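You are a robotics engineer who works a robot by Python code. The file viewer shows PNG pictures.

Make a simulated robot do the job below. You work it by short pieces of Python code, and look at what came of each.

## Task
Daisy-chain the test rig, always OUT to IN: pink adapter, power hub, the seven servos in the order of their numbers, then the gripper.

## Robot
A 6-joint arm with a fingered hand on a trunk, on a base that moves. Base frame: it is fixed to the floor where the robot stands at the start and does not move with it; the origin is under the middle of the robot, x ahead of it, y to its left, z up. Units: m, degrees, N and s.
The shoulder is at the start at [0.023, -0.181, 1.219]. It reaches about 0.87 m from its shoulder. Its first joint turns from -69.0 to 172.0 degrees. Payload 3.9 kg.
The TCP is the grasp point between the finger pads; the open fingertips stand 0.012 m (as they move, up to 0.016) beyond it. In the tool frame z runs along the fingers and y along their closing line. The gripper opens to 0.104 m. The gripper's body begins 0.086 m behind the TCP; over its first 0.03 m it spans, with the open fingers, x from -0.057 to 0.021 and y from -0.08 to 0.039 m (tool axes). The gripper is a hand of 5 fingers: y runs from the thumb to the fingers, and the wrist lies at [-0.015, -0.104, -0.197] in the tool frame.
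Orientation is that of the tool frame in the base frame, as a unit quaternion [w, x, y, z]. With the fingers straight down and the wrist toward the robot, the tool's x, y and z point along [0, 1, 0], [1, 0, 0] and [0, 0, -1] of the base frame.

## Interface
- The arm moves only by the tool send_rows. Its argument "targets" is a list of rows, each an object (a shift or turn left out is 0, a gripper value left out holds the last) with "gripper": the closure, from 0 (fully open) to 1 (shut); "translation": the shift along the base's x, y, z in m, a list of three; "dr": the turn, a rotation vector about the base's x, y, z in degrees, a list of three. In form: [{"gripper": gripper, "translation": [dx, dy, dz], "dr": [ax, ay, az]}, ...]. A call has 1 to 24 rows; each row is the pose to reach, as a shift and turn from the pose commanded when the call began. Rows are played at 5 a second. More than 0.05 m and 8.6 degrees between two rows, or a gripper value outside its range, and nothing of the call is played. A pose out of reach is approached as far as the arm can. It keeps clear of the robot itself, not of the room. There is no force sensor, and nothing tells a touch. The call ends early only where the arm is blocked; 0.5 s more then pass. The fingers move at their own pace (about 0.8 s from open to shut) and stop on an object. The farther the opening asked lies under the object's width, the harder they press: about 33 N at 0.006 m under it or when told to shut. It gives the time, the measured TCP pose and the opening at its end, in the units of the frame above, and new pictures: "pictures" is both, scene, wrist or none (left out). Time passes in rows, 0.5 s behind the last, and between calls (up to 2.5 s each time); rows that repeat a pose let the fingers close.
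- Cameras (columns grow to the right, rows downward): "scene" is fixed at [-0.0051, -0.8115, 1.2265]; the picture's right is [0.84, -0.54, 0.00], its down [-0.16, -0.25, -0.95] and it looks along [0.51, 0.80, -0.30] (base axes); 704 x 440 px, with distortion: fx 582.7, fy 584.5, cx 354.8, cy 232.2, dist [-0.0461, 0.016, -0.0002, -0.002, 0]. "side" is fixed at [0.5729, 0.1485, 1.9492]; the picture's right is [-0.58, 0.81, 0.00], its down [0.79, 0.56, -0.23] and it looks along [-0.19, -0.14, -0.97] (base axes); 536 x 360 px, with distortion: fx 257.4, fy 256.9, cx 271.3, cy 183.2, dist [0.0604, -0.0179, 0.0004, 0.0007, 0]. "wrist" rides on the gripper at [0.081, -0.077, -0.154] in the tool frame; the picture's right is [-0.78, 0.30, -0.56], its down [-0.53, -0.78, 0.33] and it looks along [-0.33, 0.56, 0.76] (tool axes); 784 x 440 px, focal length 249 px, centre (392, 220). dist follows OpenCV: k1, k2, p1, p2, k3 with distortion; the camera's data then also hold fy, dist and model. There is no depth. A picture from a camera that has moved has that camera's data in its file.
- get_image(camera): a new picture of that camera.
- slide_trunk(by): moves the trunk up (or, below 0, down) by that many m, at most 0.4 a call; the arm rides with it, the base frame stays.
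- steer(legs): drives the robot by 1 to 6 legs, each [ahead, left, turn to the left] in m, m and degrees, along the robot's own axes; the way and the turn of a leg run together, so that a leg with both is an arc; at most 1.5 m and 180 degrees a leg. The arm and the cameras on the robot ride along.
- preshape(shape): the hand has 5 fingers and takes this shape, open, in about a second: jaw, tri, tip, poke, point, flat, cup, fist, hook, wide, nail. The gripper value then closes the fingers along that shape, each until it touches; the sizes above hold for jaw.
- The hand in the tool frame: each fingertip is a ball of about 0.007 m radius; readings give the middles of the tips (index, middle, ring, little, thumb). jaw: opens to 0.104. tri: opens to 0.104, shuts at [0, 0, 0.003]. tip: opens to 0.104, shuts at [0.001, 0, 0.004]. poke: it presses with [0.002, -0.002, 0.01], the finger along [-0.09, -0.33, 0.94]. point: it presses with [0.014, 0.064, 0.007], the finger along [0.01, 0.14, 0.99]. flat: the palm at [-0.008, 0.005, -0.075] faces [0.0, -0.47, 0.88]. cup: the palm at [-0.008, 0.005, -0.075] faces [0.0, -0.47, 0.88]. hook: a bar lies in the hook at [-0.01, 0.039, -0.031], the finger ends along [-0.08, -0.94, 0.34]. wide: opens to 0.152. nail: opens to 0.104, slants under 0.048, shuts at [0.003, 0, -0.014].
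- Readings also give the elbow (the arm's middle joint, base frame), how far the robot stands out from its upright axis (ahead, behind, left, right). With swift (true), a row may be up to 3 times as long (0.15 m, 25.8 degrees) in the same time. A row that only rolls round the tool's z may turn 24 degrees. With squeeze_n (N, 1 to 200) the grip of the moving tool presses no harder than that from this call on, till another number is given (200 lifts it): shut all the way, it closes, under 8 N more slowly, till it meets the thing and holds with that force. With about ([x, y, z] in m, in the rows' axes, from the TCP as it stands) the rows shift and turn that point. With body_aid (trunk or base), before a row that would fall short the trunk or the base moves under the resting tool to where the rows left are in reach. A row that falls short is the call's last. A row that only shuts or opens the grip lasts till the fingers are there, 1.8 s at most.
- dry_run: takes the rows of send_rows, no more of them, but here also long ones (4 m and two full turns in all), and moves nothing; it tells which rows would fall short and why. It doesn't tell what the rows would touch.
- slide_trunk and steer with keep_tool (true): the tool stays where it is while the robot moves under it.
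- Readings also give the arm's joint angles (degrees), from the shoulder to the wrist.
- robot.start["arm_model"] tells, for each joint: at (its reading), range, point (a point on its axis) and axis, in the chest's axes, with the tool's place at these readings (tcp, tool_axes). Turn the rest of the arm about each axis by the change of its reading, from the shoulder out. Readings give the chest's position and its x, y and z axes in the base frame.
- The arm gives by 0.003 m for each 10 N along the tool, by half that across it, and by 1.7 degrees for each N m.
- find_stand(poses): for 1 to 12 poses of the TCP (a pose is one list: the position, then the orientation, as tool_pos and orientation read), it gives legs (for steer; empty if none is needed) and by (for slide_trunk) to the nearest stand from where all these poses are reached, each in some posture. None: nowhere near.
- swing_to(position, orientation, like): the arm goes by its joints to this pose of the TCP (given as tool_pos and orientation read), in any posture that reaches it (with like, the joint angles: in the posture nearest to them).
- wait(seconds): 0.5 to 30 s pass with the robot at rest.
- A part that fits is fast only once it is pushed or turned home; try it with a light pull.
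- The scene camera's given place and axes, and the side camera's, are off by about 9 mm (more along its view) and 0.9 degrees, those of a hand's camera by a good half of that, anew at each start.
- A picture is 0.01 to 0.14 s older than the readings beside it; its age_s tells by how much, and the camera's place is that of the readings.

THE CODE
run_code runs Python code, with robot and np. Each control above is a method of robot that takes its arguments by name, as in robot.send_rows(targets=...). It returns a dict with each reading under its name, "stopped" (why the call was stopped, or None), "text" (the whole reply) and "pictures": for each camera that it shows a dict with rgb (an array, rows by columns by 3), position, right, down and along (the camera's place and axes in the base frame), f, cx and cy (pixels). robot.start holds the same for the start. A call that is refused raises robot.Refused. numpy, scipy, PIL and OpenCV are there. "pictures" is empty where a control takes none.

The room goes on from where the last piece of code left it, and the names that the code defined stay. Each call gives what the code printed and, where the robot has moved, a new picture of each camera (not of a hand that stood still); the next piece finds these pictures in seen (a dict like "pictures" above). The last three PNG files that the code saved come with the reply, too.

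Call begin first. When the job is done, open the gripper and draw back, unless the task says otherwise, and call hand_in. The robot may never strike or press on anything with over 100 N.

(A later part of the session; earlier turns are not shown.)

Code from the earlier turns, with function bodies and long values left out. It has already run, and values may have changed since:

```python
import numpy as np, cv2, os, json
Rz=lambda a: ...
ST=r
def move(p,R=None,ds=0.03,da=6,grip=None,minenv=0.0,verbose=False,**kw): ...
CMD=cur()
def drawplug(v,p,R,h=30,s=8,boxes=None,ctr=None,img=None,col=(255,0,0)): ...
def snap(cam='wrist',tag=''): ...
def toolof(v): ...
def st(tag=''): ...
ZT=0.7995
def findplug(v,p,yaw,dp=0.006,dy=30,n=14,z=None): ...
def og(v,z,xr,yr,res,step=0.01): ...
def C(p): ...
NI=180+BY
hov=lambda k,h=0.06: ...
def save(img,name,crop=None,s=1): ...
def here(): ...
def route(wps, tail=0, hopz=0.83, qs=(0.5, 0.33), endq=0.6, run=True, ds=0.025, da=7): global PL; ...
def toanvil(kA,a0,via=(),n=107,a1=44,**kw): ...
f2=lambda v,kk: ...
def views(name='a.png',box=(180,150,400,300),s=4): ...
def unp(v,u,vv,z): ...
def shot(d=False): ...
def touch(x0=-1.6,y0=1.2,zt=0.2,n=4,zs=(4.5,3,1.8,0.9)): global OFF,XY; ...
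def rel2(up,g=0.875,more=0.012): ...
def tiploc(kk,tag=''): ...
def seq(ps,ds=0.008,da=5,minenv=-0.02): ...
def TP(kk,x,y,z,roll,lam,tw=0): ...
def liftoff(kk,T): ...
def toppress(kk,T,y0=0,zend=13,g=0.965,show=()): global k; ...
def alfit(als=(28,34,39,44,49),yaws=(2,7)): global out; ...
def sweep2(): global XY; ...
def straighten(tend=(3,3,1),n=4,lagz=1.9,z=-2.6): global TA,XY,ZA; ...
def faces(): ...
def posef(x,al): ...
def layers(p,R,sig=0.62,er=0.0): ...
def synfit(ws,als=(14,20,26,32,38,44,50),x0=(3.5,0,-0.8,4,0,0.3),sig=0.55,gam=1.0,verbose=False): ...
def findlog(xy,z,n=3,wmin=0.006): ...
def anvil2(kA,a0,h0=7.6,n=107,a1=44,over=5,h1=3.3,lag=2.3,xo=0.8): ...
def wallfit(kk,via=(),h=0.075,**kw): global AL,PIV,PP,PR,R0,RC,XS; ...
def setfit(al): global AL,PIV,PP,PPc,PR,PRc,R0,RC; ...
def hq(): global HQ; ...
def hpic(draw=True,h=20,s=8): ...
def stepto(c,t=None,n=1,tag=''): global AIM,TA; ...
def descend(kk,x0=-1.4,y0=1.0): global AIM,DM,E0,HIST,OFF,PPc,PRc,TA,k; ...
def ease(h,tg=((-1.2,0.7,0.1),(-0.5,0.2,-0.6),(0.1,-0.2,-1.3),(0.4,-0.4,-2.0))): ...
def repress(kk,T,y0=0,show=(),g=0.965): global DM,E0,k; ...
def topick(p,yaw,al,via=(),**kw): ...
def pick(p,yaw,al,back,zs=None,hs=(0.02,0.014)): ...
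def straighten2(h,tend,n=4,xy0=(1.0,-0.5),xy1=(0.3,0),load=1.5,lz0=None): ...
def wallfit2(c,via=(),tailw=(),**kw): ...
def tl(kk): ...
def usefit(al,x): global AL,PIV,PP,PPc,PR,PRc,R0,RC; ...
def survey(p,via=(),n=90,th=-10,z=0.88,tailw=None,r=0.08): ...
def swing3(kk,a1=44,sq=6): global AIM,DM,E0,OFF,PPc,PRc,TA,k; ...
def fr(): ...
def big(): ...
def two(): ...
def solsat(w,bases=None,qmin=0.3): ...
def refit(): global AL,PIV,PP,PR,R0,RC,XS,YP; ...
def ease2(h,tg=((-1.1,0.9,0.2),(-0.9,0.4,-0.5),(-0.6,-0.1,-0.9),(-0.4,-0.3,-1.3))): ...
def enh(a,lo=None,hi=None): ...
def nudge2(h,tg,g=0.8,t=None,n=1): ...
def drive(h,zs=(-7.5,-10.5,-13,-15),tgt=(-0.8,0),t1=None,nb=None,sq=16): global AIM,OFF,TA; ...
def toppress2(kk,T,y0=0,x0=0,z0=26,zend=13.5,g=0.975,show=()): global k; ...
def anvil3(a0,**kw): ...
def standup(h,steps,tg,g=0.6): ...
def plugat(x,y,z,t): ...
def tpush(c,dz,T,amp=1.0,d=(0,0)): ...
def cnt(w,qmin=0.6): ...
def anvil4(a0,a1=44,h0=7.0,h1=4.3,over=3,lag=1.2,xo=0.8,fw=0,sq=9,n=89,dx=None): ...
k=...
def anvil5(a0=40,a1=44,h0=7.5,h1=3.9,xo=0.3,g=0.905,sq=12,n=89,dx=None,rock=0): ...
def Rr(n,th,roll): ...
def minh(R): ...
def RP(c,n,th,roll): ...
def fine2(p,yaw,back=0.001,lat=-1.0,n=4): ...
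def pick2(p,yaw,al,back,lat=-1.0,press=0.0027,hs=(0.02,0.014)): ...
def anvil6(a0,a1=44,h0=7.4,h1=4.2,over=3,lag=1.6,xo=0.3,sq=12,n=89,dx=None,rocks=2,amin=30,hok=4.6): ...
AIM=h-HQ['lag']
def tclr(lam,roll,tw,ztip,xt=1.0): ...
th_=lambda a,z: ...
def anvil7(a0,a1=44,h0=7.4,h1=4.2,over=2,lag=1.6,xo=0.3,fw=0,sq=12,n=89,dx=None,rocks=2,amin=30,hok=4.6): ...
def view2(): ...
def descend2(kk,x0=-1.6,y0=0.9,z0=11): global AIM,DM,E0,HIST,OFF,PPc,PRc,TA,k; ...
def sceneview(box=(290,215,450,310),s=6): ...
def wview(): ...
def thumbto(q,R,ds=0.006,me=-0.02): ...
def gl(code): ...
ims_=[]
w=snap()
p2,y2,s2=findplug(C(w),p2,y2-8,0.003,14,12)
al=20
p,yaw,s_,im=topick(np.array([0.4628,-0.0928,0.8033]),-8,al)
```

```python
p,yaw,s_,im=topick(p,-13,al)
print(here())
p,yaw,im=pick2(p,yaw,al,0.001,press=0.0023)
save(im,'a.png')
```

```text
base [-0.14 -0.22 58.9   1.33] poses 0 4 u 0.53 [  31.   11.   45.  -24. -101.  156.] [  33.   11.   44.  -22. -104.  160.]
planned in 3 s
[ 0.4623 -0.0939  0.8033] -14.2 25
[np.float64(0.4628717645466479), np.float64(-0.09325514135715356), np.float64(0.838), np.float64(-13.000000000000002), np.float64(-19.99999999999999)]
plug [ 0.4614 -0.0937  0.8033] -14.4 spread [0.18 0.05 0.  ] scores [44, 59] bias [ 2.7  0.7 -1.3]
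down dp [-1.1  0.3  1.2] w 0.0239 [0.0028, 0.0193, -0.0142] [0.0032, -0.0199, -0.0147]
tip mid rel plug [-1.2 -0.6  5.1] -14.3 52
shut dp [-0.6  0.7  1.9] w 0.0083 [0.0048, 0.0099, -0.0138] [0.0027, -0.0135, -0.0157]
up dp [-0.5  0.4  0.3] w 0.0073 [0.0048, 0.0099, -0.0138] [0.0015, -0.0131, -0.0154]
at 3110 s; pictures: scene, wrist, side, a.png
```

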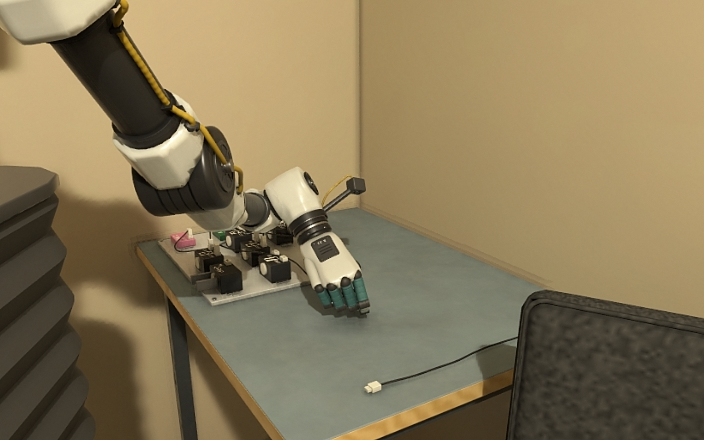

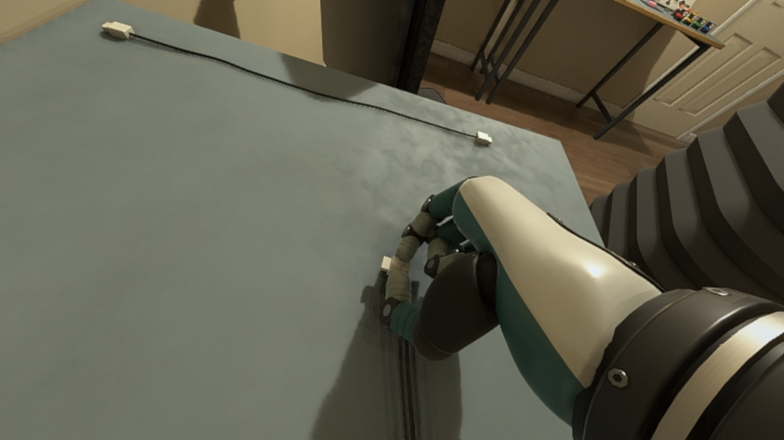

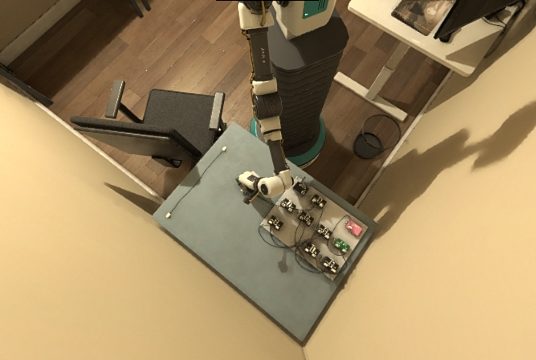

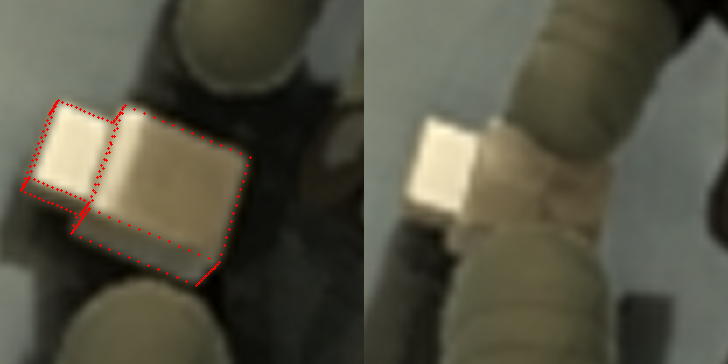

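```python
toanvil('7O',al,via=[[0.455,-0.085,0.86,-10,-20],[0.43,-0.03,0.89,55,-20]],n=89,hopz=0.85)
st('over anvil')
im=snap('scene') if False else None
```

```text
base [-0.14 -0.22 58.9   1.33] poses 0 4 u 0.59 [ 36.  11.  33. -22. -98. 164.] [  23.    8.   64.  -31. -102.  140.]
base [-0.18 -0.22 62.09  1.33] poses 4 18 u 0.96 [  23.   15.   62.  -25. -101.  141.] [  8.  16.  78.  -9. -36.  89.]
planned in 10 s
hop to [-0.179 -0.22  61.9    1.33 ] want [-0.176 -0.215 62.093  1.33 ] u 0.67 tool moved [0.4 0.4 1.2] q [  24.   14.   62.  -26. -101.  141.]
over anvil dp [-1.3  0.6 -0.5] w 0.0069 [0.0021, 0.0092, -0.0146] [0.0029, -0.0128, -0.0147]
at 3119 s; pictures: scene, wrist, side
```

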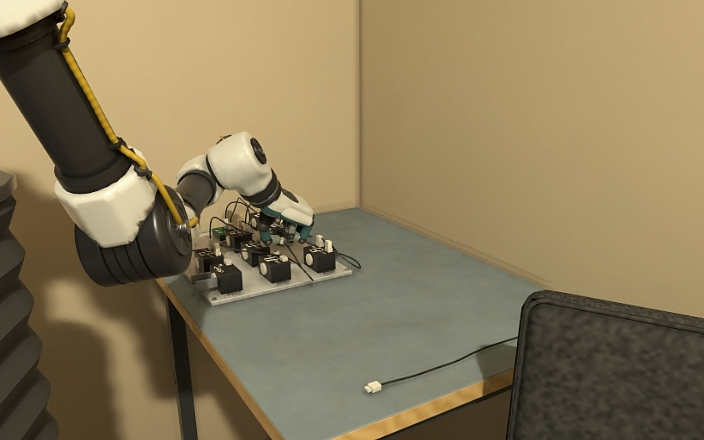

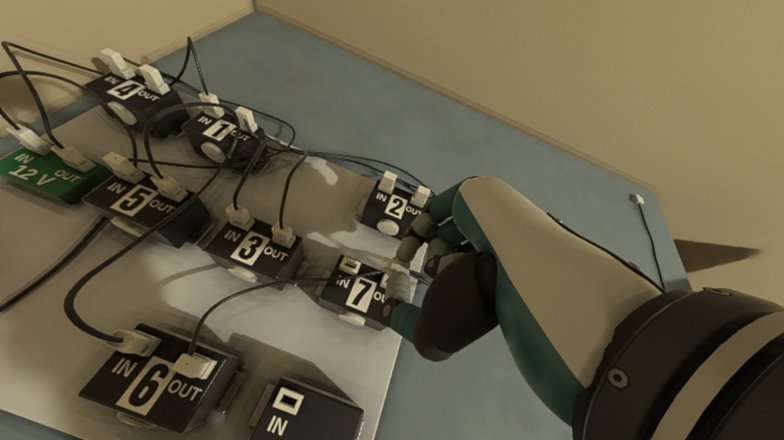

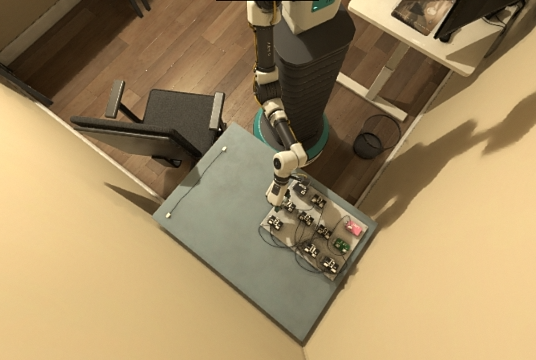

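```python
im=seen['scene']['rgb'];a=cv2.resize(im[200:310,220:370],None,fx=6,fy=6,interpolation=cv2.INTER_CUBIC)
im=seen['wrist']['rgb'];b=cv2.resize(im[200:350,290:460],None,fx=5,fy=5,interpolation=cv2.INTER_CUBIC)
save(enh(a),'a.png');save(enh(b),'b.png')
```

```text
at 3119 s; pictures: a.png, b.png
```

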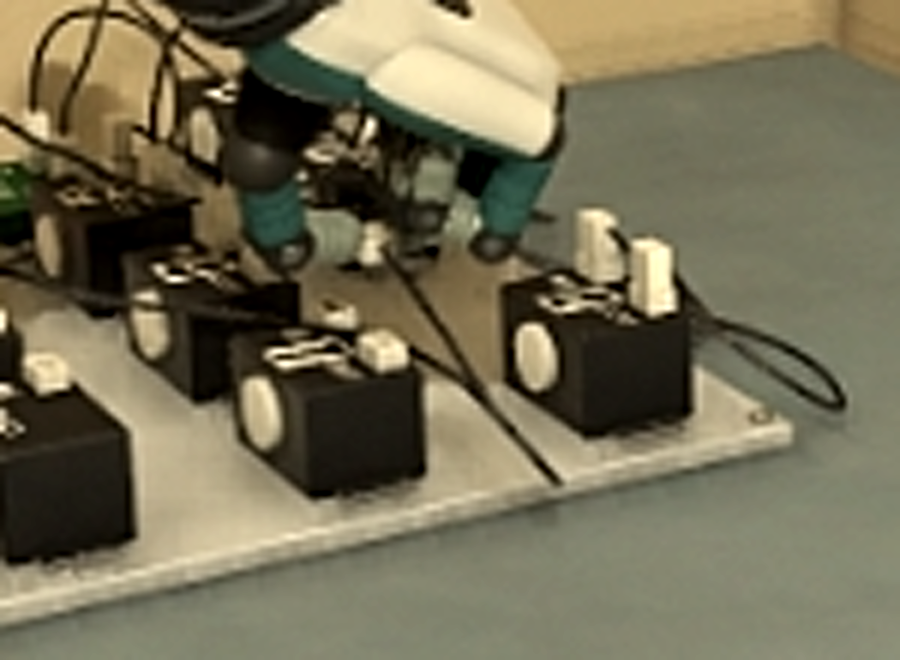

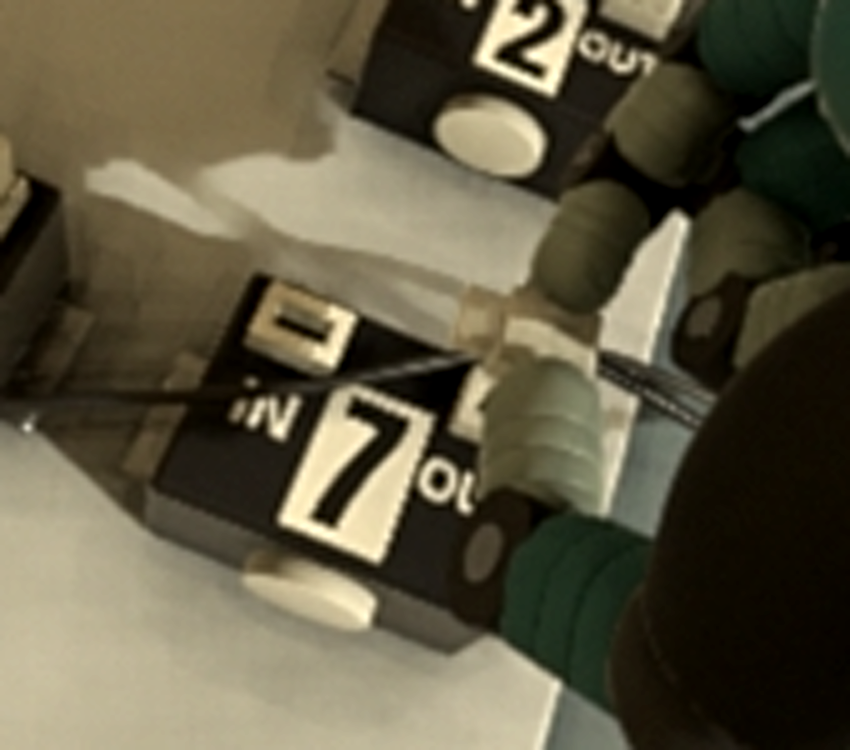

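```python
h,im=anvil7(al,xo=0.4,fw=0,h1=4.2,sq=12);save(im,'a.png')
```

```text
loc e [-0.4  1.  -0.2] d [-0.  -0.2 -0.3 -0.   0.   0. ] (63, 78, array([0.14, 0.11, 0.32, 0.08, 0.1 , 0.04]))
loc e [-0.3  0.1 -0.5] d [ 1.6 -1.  -1.1 -0.   0.   0.1] (71, 87, array([0.1 , 0.1 , 0.28, 0.07, 0.09, 0.04]))
loc e [0.  0.4 1.7] d [ 0.2 -1.6 -0.8 -0.   0.1  0.1] (85, 115, array([0.15, 0.19, 0.37, 0.08, 0.1 , 0.05]))
pass tip mid over rim [ 0.3 -0.6  4.6] lag 2.0 0.0086
loc e [-0.1  0.4  1. ] d [ 0.6 -2.2 -1.  -0.   0.1  0.1] (85, 115, array([0.15, 0.19, 0.38, 0.09, 0.11, 0.04]))
shut tip mid over rim [ 0.3 -0.7  4.7] lag 1.3 0.007
lifted dp [-0.1  0.2 -1.8] w 0.0065 [0.0037, 0.0091, -0.0141] [0.0017, -0.0124, -0.0152]
at 3128 s; pictures: scene, wrist, side, a.png
```

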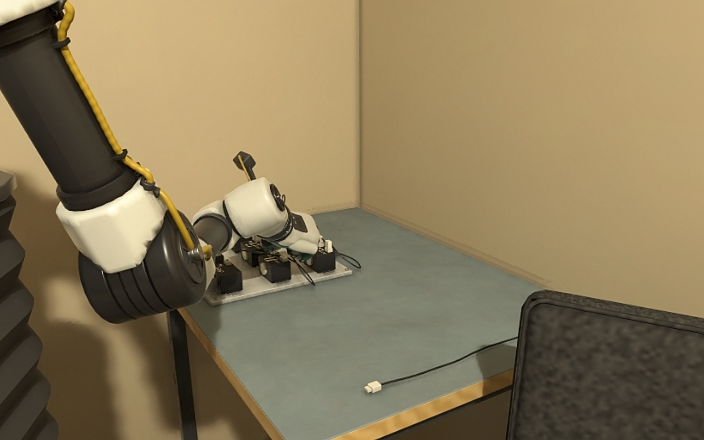

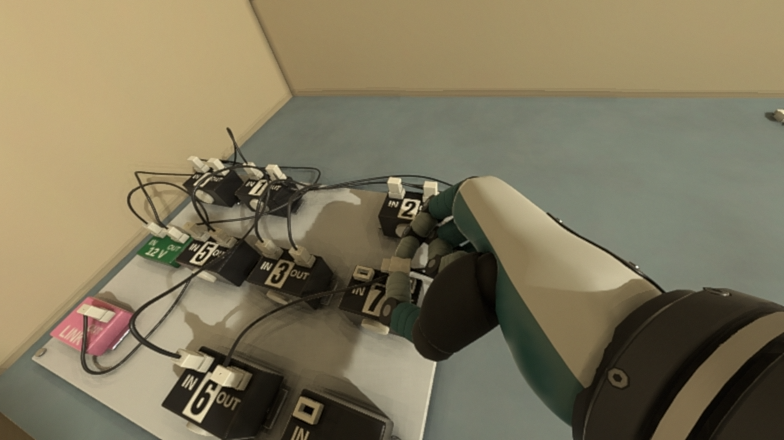

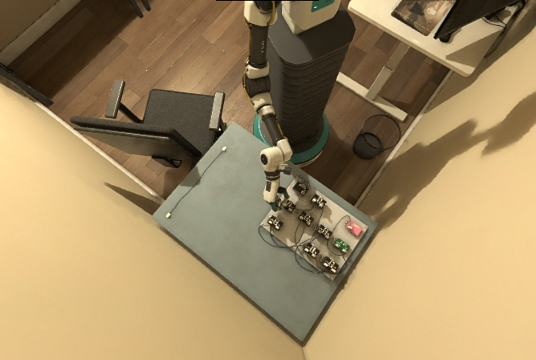

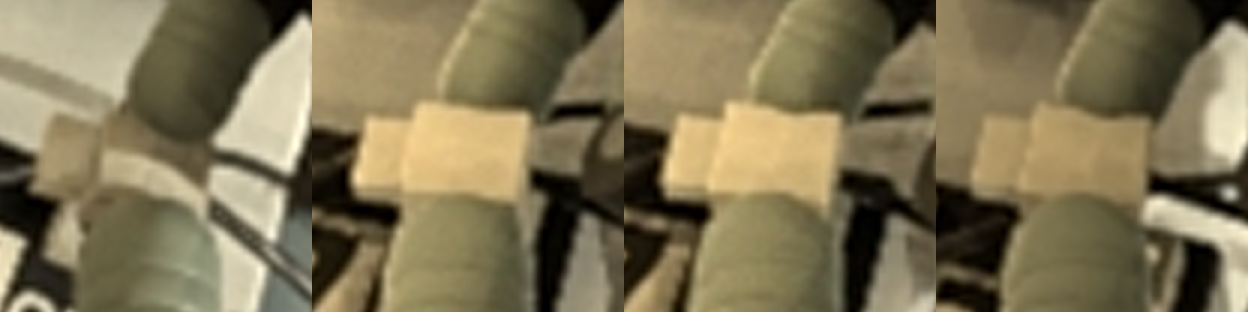

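```python
ZP=-0.1
route([[0.42,0.095,0.905,95,-38],[0.42,0.10,0.93,140,10],[0.415,0.115,0.955,NI+16,55]]+tl('7I'),tail=3,hopz=0.86,endq=0.75)
st('refit');im=refit();save(im,'a.png')
```

```text
base [-0.18 -0.22 61.9   1.33] poses 0 0 u 1.3 [  9.  16.  76.  -9. -34.  88.] [  9.  16.  76.  -9. -34.  88.]
base [-0.17 -0.18 67.93  1.33] poses 0 24 u 1.3 [ -5.  26.  85. -11. -34. 104.] [  6.  16.  78. -17. -33. -22.]
planned in 10 s
hop to [-0.168 -0.18  68.     1.33 ] want [-0.172 -0.183 67.934  1.33 ] u 0.94 tool moved [-0.9 -0.7  0.3] q [ -5.  26.  86. -11. -34. 104.]
refit dp [-0.1  0.2 -1.9] w 0.0065 [0.0037, 0.0091, -0.0141] [0.0017, -0.0124, -0.0152]
26:651 32:631 38:643 44:613 50:582 56:690 | alpha 48.4 x [-0.1  1.7  0.8  2.1 -1.5  0.3]
YP 1.6499999999999995
at 3138 s; pictures: scene, wrist, side, a.png
```

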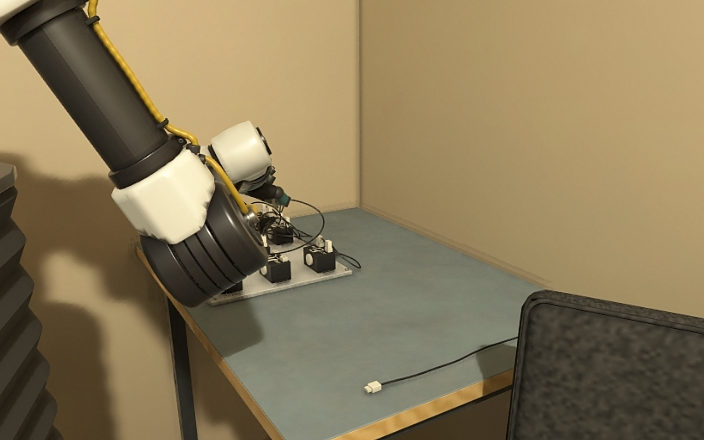

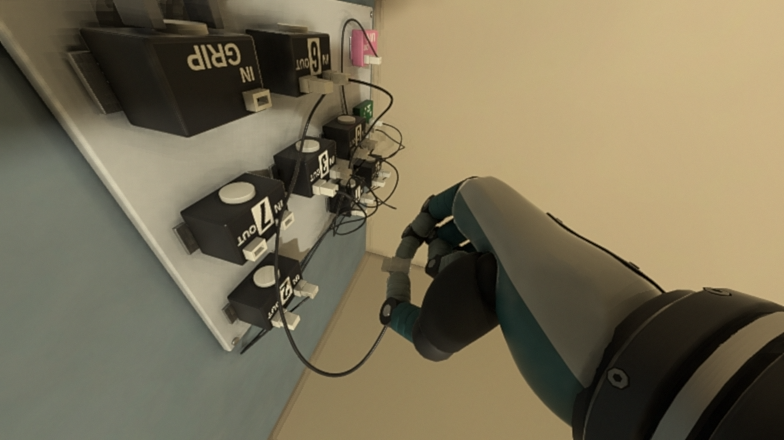

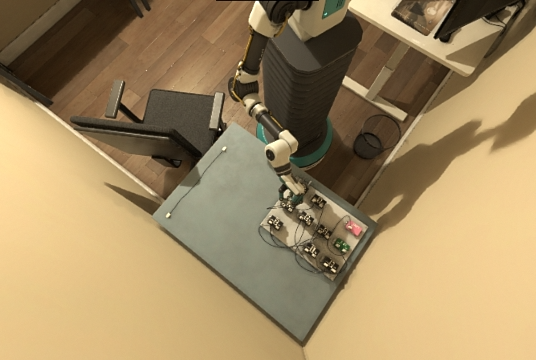

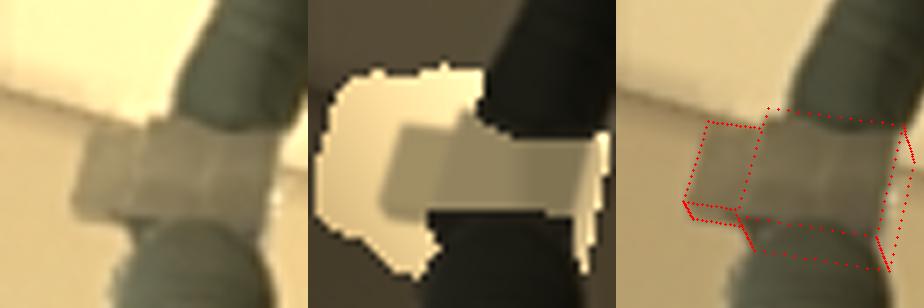

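```python
route([[0.412,0.115,0.955,NI+26,55]]+tl('7I'),tail=3,hopz=0.86,endq=0.75)
im=refit();save(im,'a.png')
```

```text
same stand, u 1.3
planned in 0 s
26:247 32:157 38:134 44:151 50:159 56:180 | alpha 38.4 x [ 0.6  1.  -1.   7.6  1.4  1.1]
YP 1.6499999999999995
at 3139 s; pictures: scene, wrist, side, a.png
```

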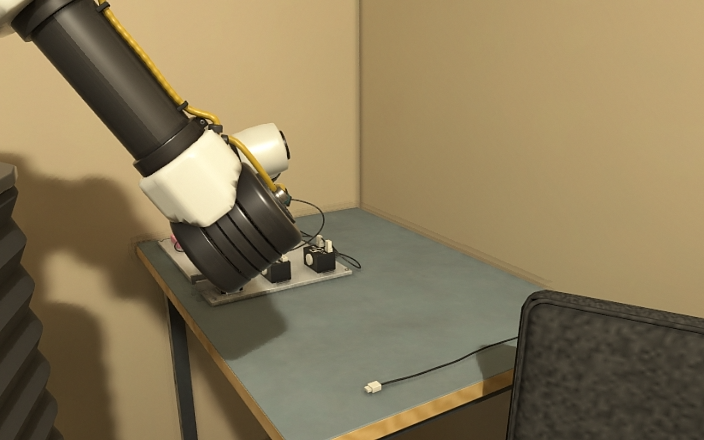

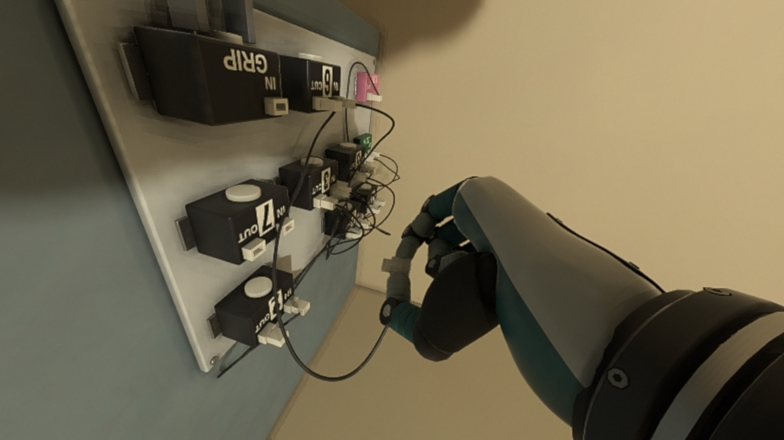

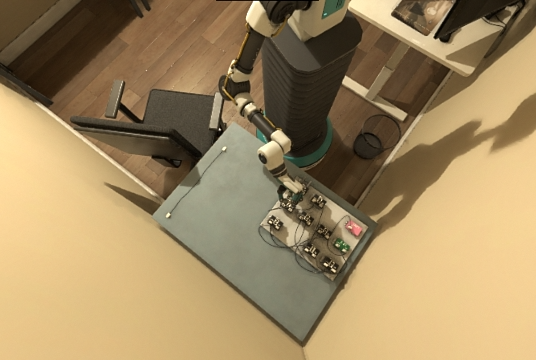

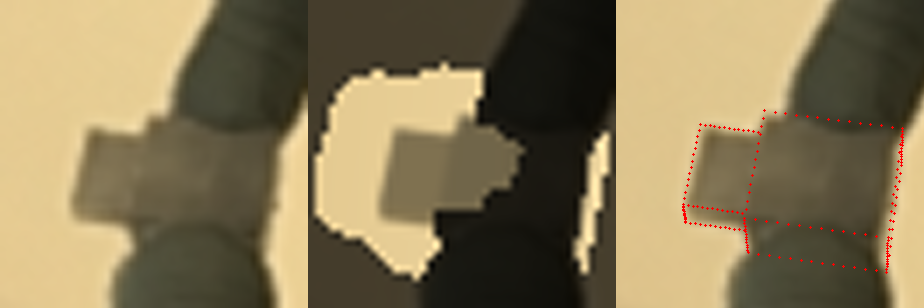

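```python
kk='7I'
route([[*hov(kk,0.04),NI,42],[*hov(kk,0),NI,30],[*hov(kk,-0.008),NI,50]],tail=2,hopz=0.86)
TI=(6,18,0)
h=descend(kk,x0=-1.5,y0=0.8);save(big(),'a.png');save(enh(hpic(False,30,10)),'b.png')
```

```text
same stand, u 1.22
planned in 0 s
loc e [ 0.5  1.  -2.7] d [ 1.7 -1.1  0.1  0.1 -0.1  0. ] (86, 110, array([0.2 , 0.14, 0.18, 0.06, 0.08, 0.06]))
 aim [-1.5  0.8  9. ] hand [-2.24  1.58  9.09] lag [-0.7  0.7  0.1] 78 0.0065
 aim [-0.9  0.2  5.5] hand [-1.46  0.77  5.92] lag [-0.5  0.6  0.3] 75 0.0065
 aim [-0.9  0.2  2.9] hand [-1.34  0.7   3.14] lag [-0.4  0.5  0.2] 74 0.0065
 aim [-1.1  0.3  1.7] hand [-1.11  1.5   1.19] lag [-0.   1.2 -0.5] 69 0.0065
 aim [-1.3 -0.2  2. ] hand [-1.58  0.97  1.57] lag [-0.2  1.1 -0.5] 68 0.0065
at 3147 s; pictures: scene, wrist, side, a.png, b.png
```

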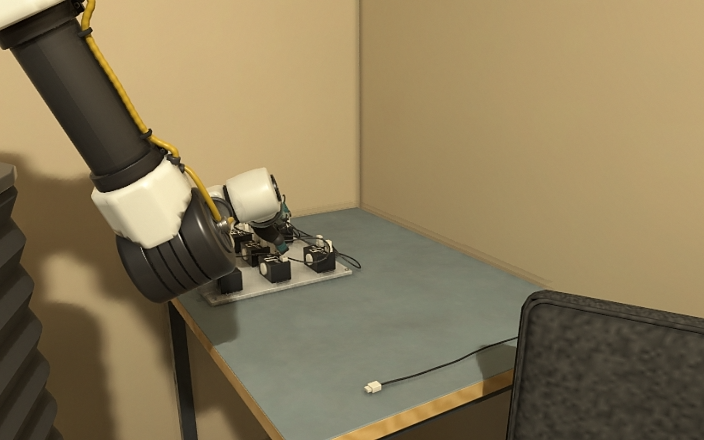

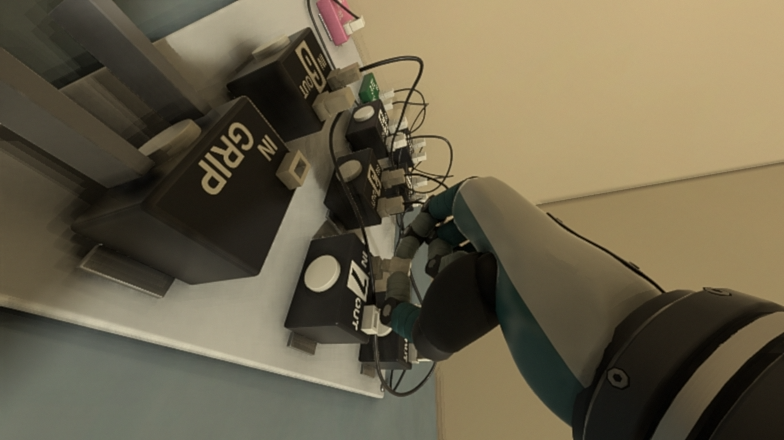

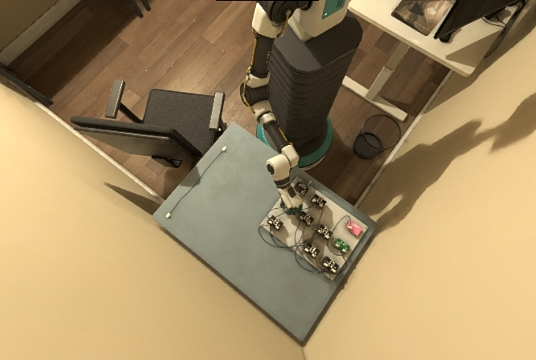

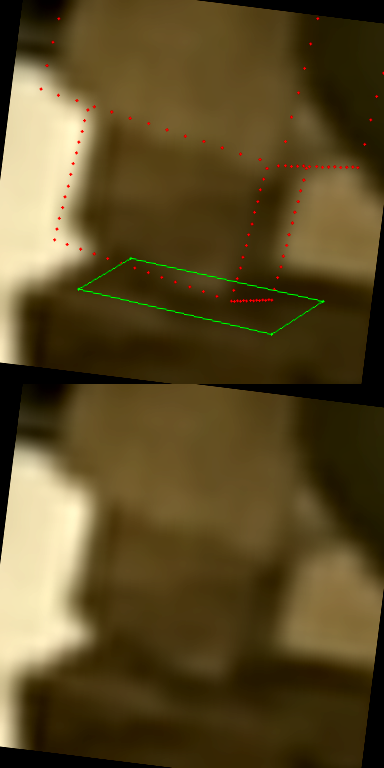

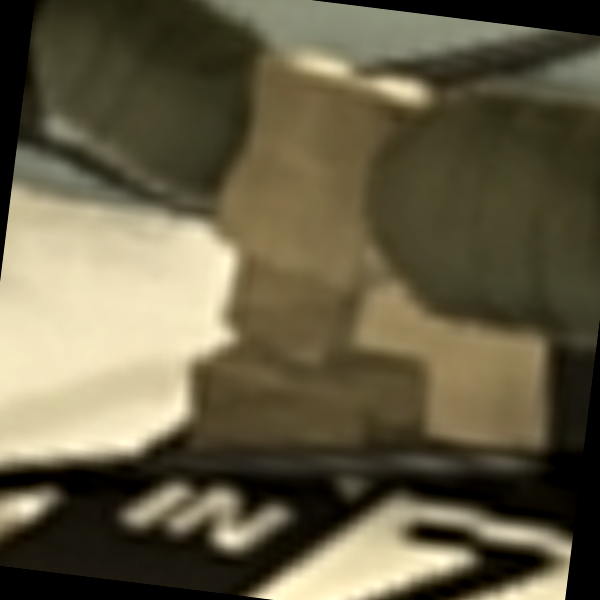

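```python
h,im=ease2(h,tg=((-1.4,0.6,0.8),(-1.3,0.4,-0.1),(-1.0,0.2,-1.0)));save(im,'a.png')
```

```text
aim [-1.2 -0.6  1.2] hand [-0.99  0.15  1.22] lag [ 0.2  0.7 -0. ] 70 0.0065
 aim [-1.2 -0.6  0.1] hand [-1.24 -0.05  0.2 ] lag [-0.   0.5  0.1] 67 0.0066
 aim [-0.9 -0.6 -0.8] hand [-1.24  0.03 -0.13] lag [-0.3  0.6  0.6] 71 0.0069
at 3149 s; pictures: scene, wrist, side, a.png
```

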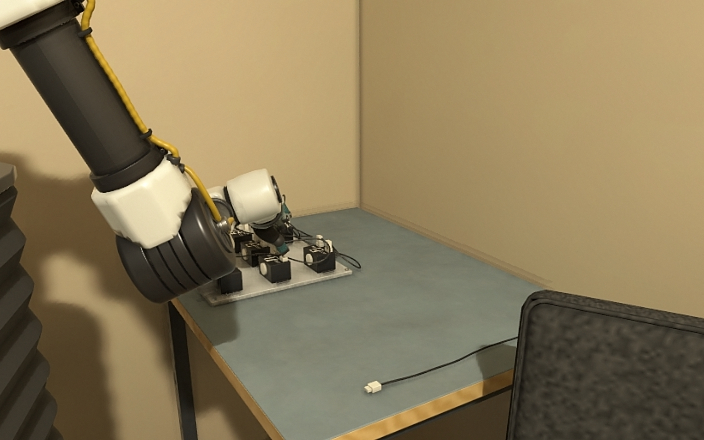

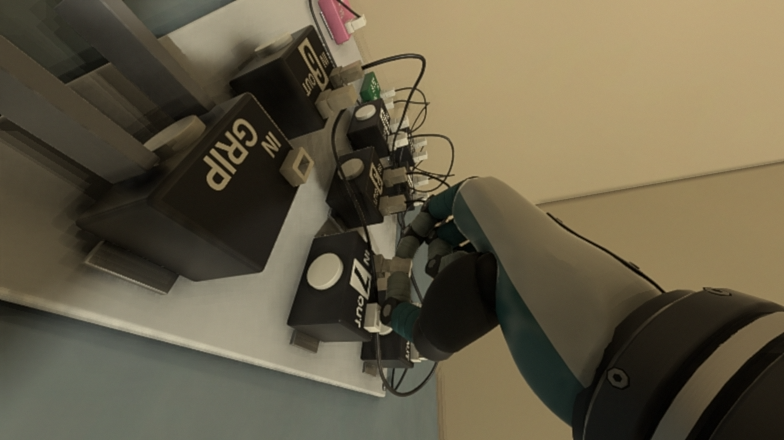

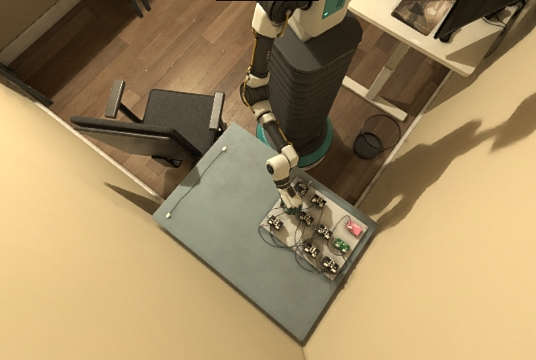

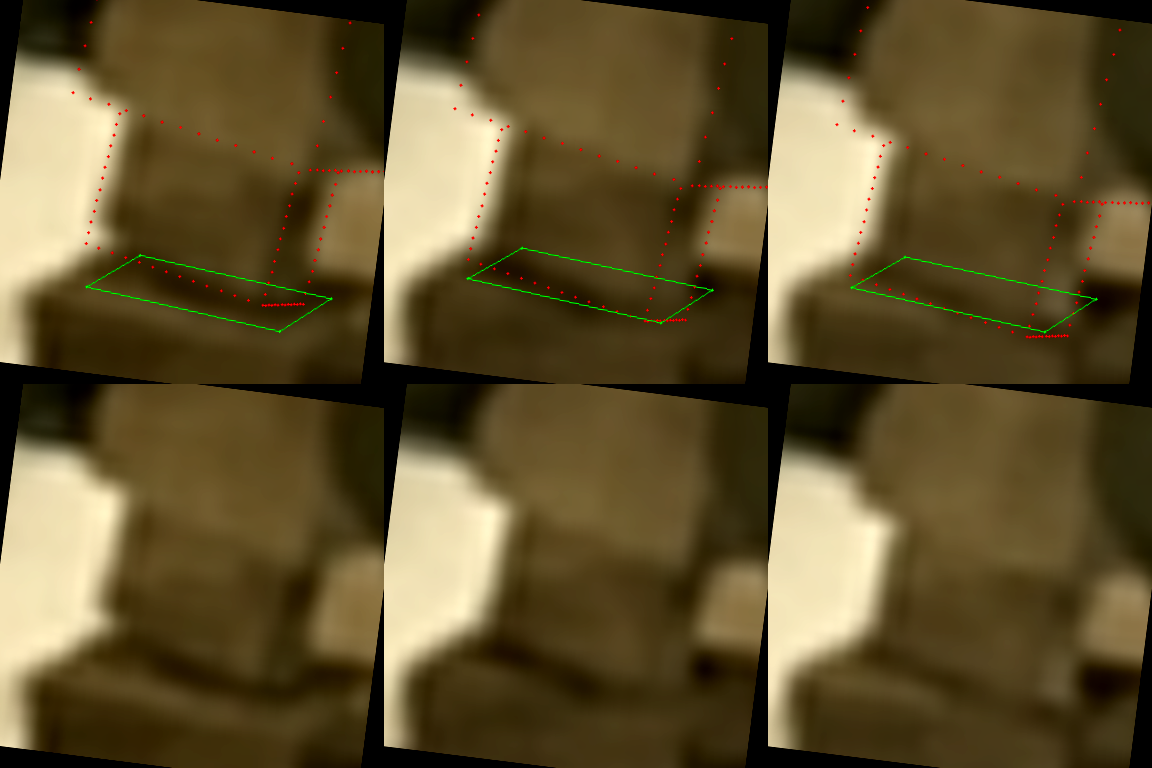

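```python
h=stepto(AIM+[0.4,0,-0.6]);a=big()
h,im=standup(h,(((5,14,0),-0.8),((4,10,0),-0.9),((3,6,0),-0.8)),(-0.5,0.1))
save(np.hstack([a,im]),'a.png');save(enh(f2(HQ['v'],k)),'b.png')
```

```text
aim [-0.5 -0.6 -1.4] hand [-1.39  0.09  0.01] lag [-0.8  0.7  1.4] 71 0.0066
 aim [-0.  -0.6 -2.2] hand [-0.1   0.3  -1.23] lag [-0.1  0.9  0.9] 60 0.0066
 aim [-0.2 -0.7 -3.1] hand [-0.35  0.31 -1.21] lag [-0.1  1.1  1.9] 58 0.0061
 aim [-0.3 -0.9 -3.9] hand [-0.39  0.09 -1.6 ] lag [-0.1  1.   2.3] 58 0.0059
at 3153 s; pictures: scene, wrist, side, a.png, b.png
```

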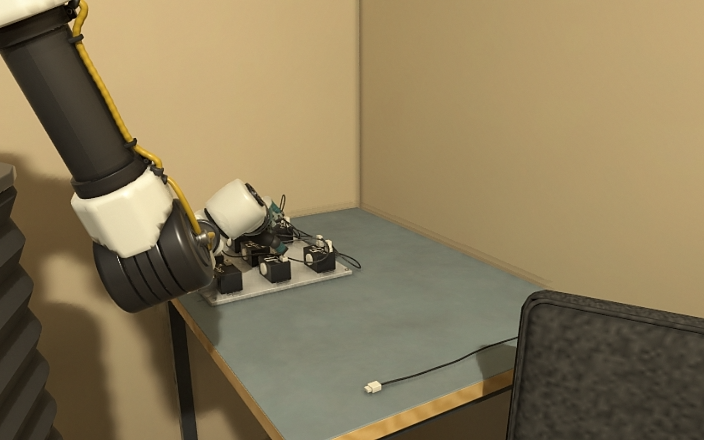

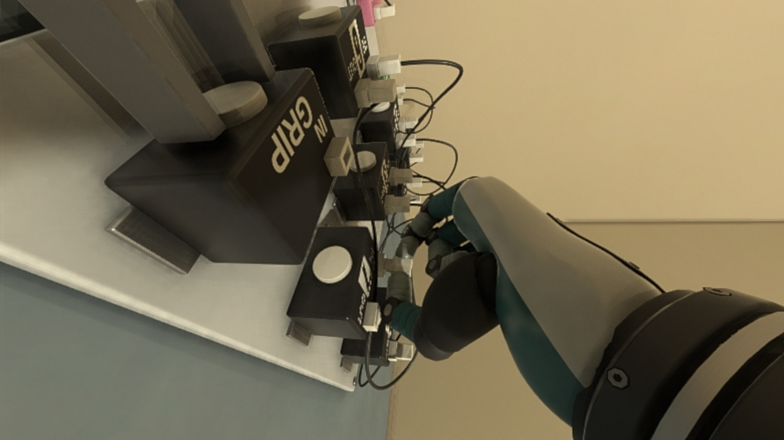

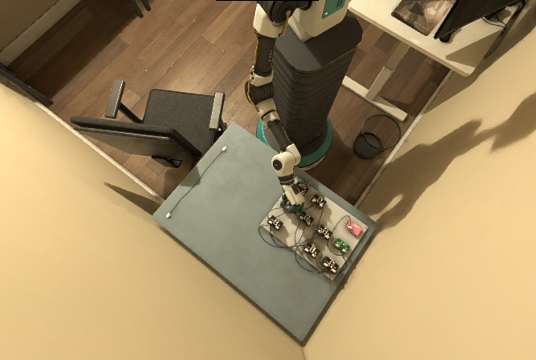

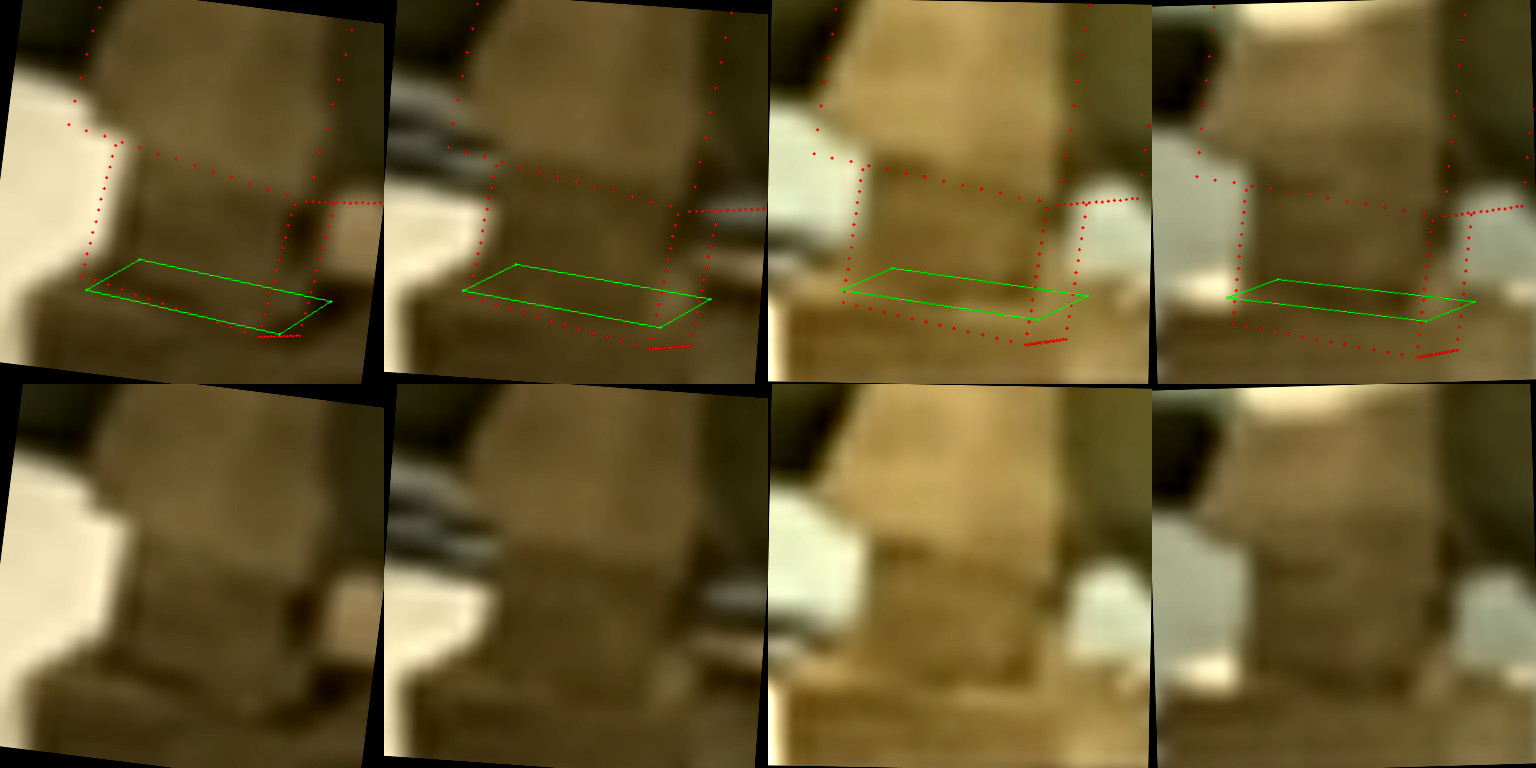

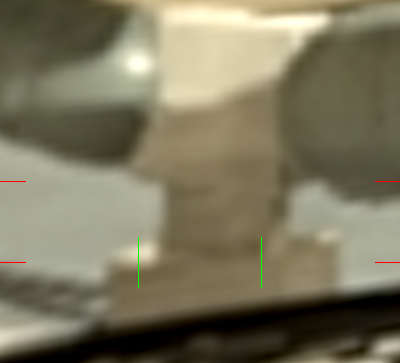

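```python
h=stepto(AIM+[0,0,3.0]);h=stepto([-1.3,-1.3,1.2],(6,18,0),n=4);a=big()
h=stepto(AIM+0.8*(np.array([-1.7,-0.5,0.6])-h));b=big()
save(np.hstack([a,b]),'a.png');save(enh(hpic(True,30,12)),'b.png')
```

```text
aim [-0.3 -0.9 -0.9] hand [-0.56  0.01 -0.92] lag [-0.2  0.9 -0.1] 60 0.0061
 aim [-1.3 -1.3  1.2] hand [-2.01  0.18  1.32] lag [-0.7  1.4  0.1] 73 0.0056
 aim [-1.  -1.8  0.6] hand [-1.33 -0.29  0.97] lag [-0.3  1.5  0.4] 68 0.0056
at 3155 s; pictures: scene, wrist, side, a.png, b.png
```

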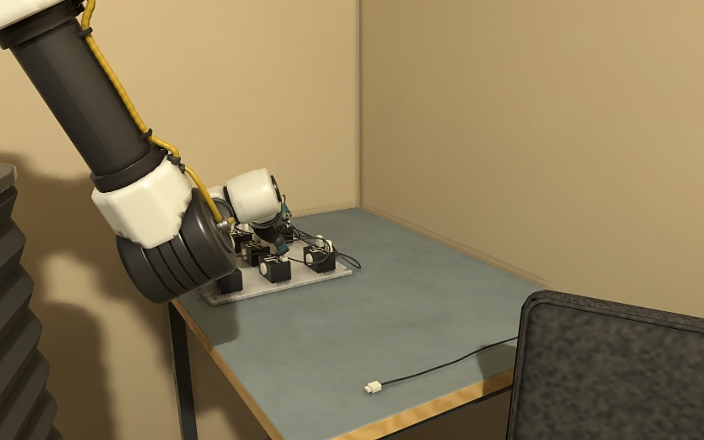

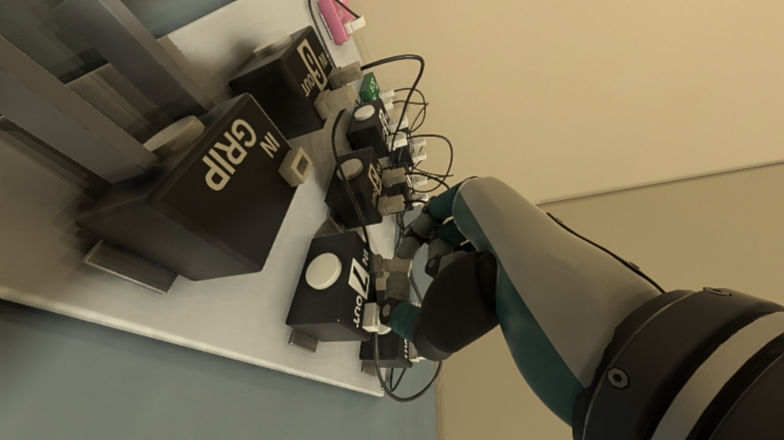

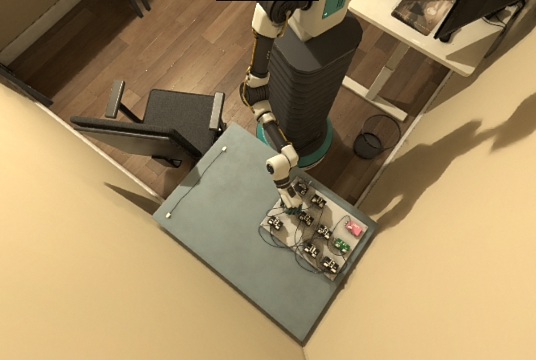

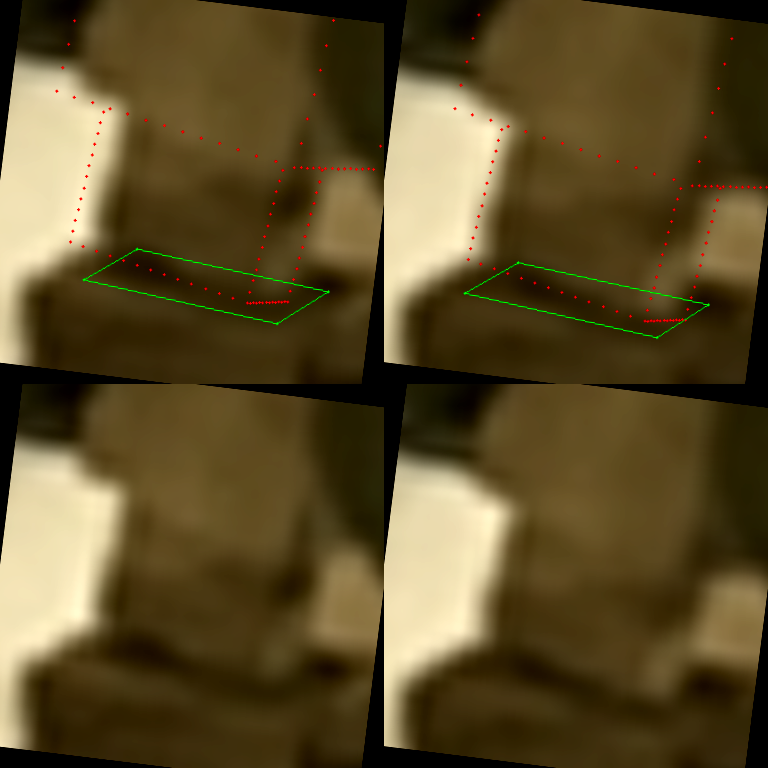

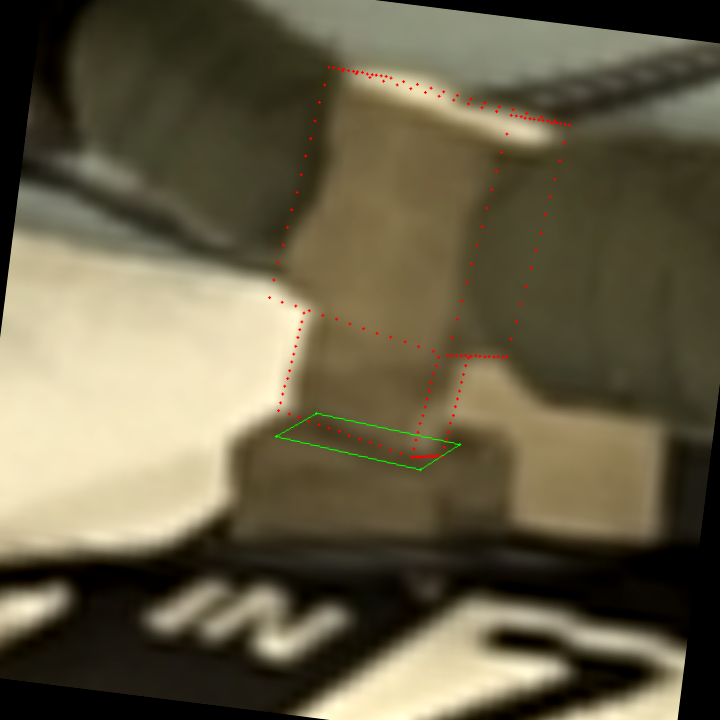

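```python
print(np.round(np.array(ST['fingertips'])[[0,4]]*1000,1))
ims_=[]
for d in ((-0.5,-0.2,-0.7),(0,0,-0.6),(0,0,-0.6)):
    h=stepto(AIM+np.array(d));ims_.append(big())
save(np.hstack(ims_),'a.png')
```

```text
[[  2.7   9.6 -12.7]
 [  2.1 -13.  -14.8]]
 aim [-1.5 -2.  -0.1] hand [-1.2  -0.72  0.81] lag [0.4 1.3 0.9] 71 0.0056
 aim [-1.5 -2.  -0.7] hand [-1.78 -1.38 -0.15] lag [-0.2  0.6  0.5] 66 0.0059
 aim [-1.5 -2.  -1.3] hand [-1.63 -1.01 -0.6 ] lag [-0.1  1.   0.7] 66 0.0065
at 3157 s; pictures: scene, wrist, side, a.png
```

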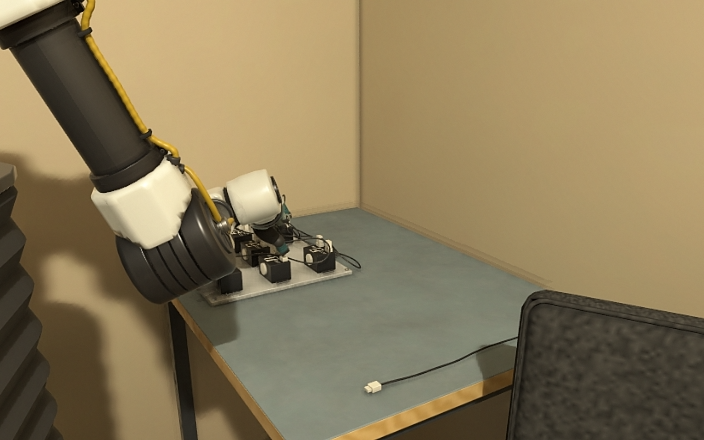

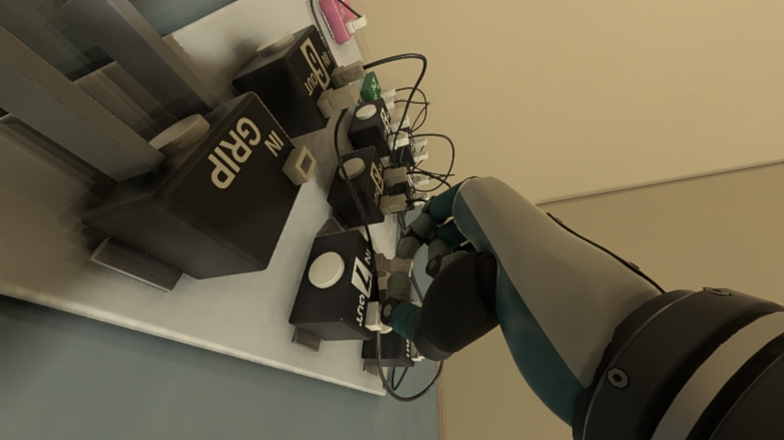

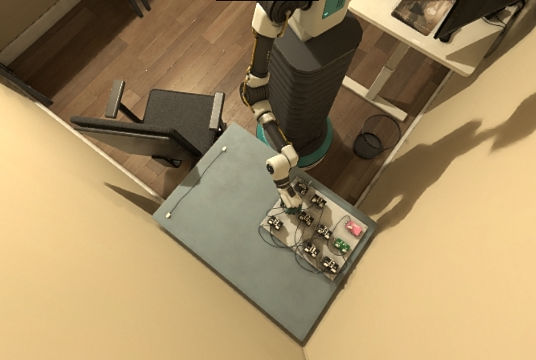

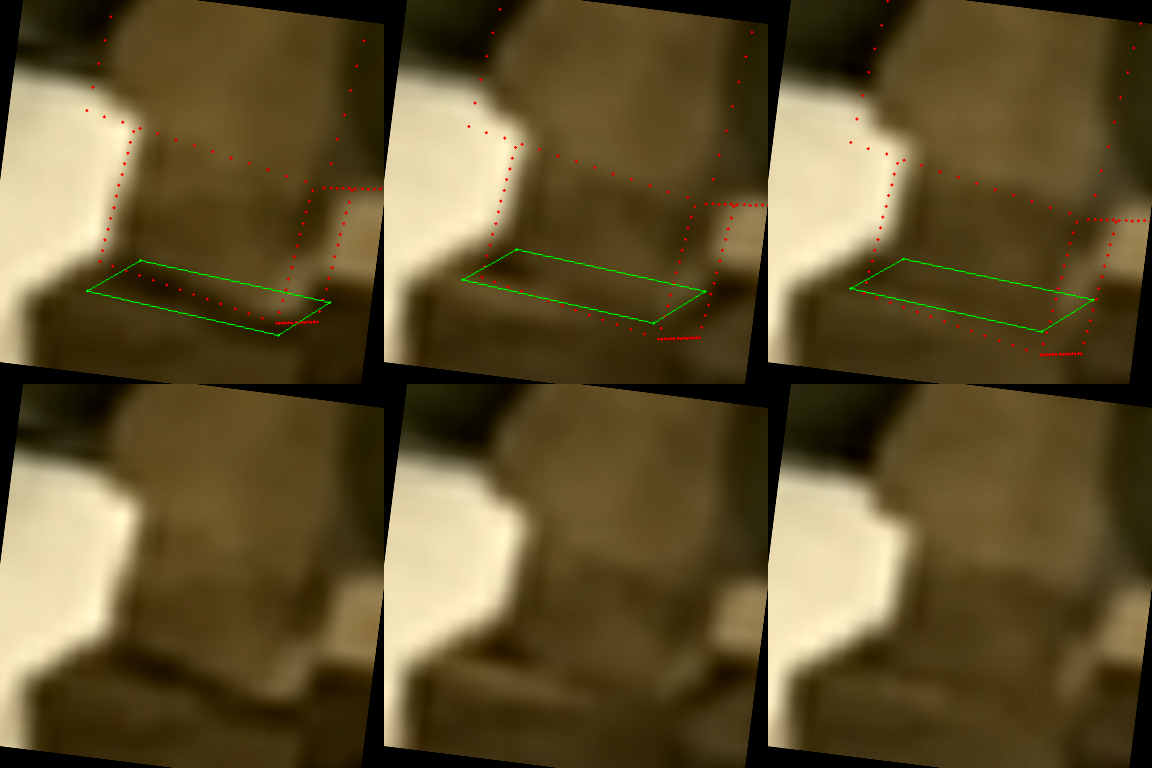

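```python
h=stepto(AIM+[0,0,2.6]);h=stepto([-1.2,-0.6,1.3],(7,18,0));ims_=[big()]
for tg_ in ((-1.0,0.2,0.7),(-0.7,0.1,-0.2)):
    h=stepto(AIM+0.8*(np.array(tg_)-h));ims_.append(big())
save(np.hstack(ims_),'a.png')
```

```text
aim [-1.5 -2.   1.3] hand [-2.01 -1.47  1.32] lag [-0.5  0.5  0. ] 69 0.0063
 aim [-1.2 -0.6  1.3] hand [-1.76 -0.65  1.58] lag [-0.6 -0.   0.3] 67 0.0067
 aim [-0.6  0.1  0.6] hand [-1.    0.52  0.97] lag [-0.4  0.5  0.4] 67 0.0067
 aim [-0.4 -0.3 -0.3] hand [-1.29  0.38  0.26] lag [-0.9  0.7  0.6] 67 0.0068
at 3163 s; pictures: scene, wrist, side, a.png
```

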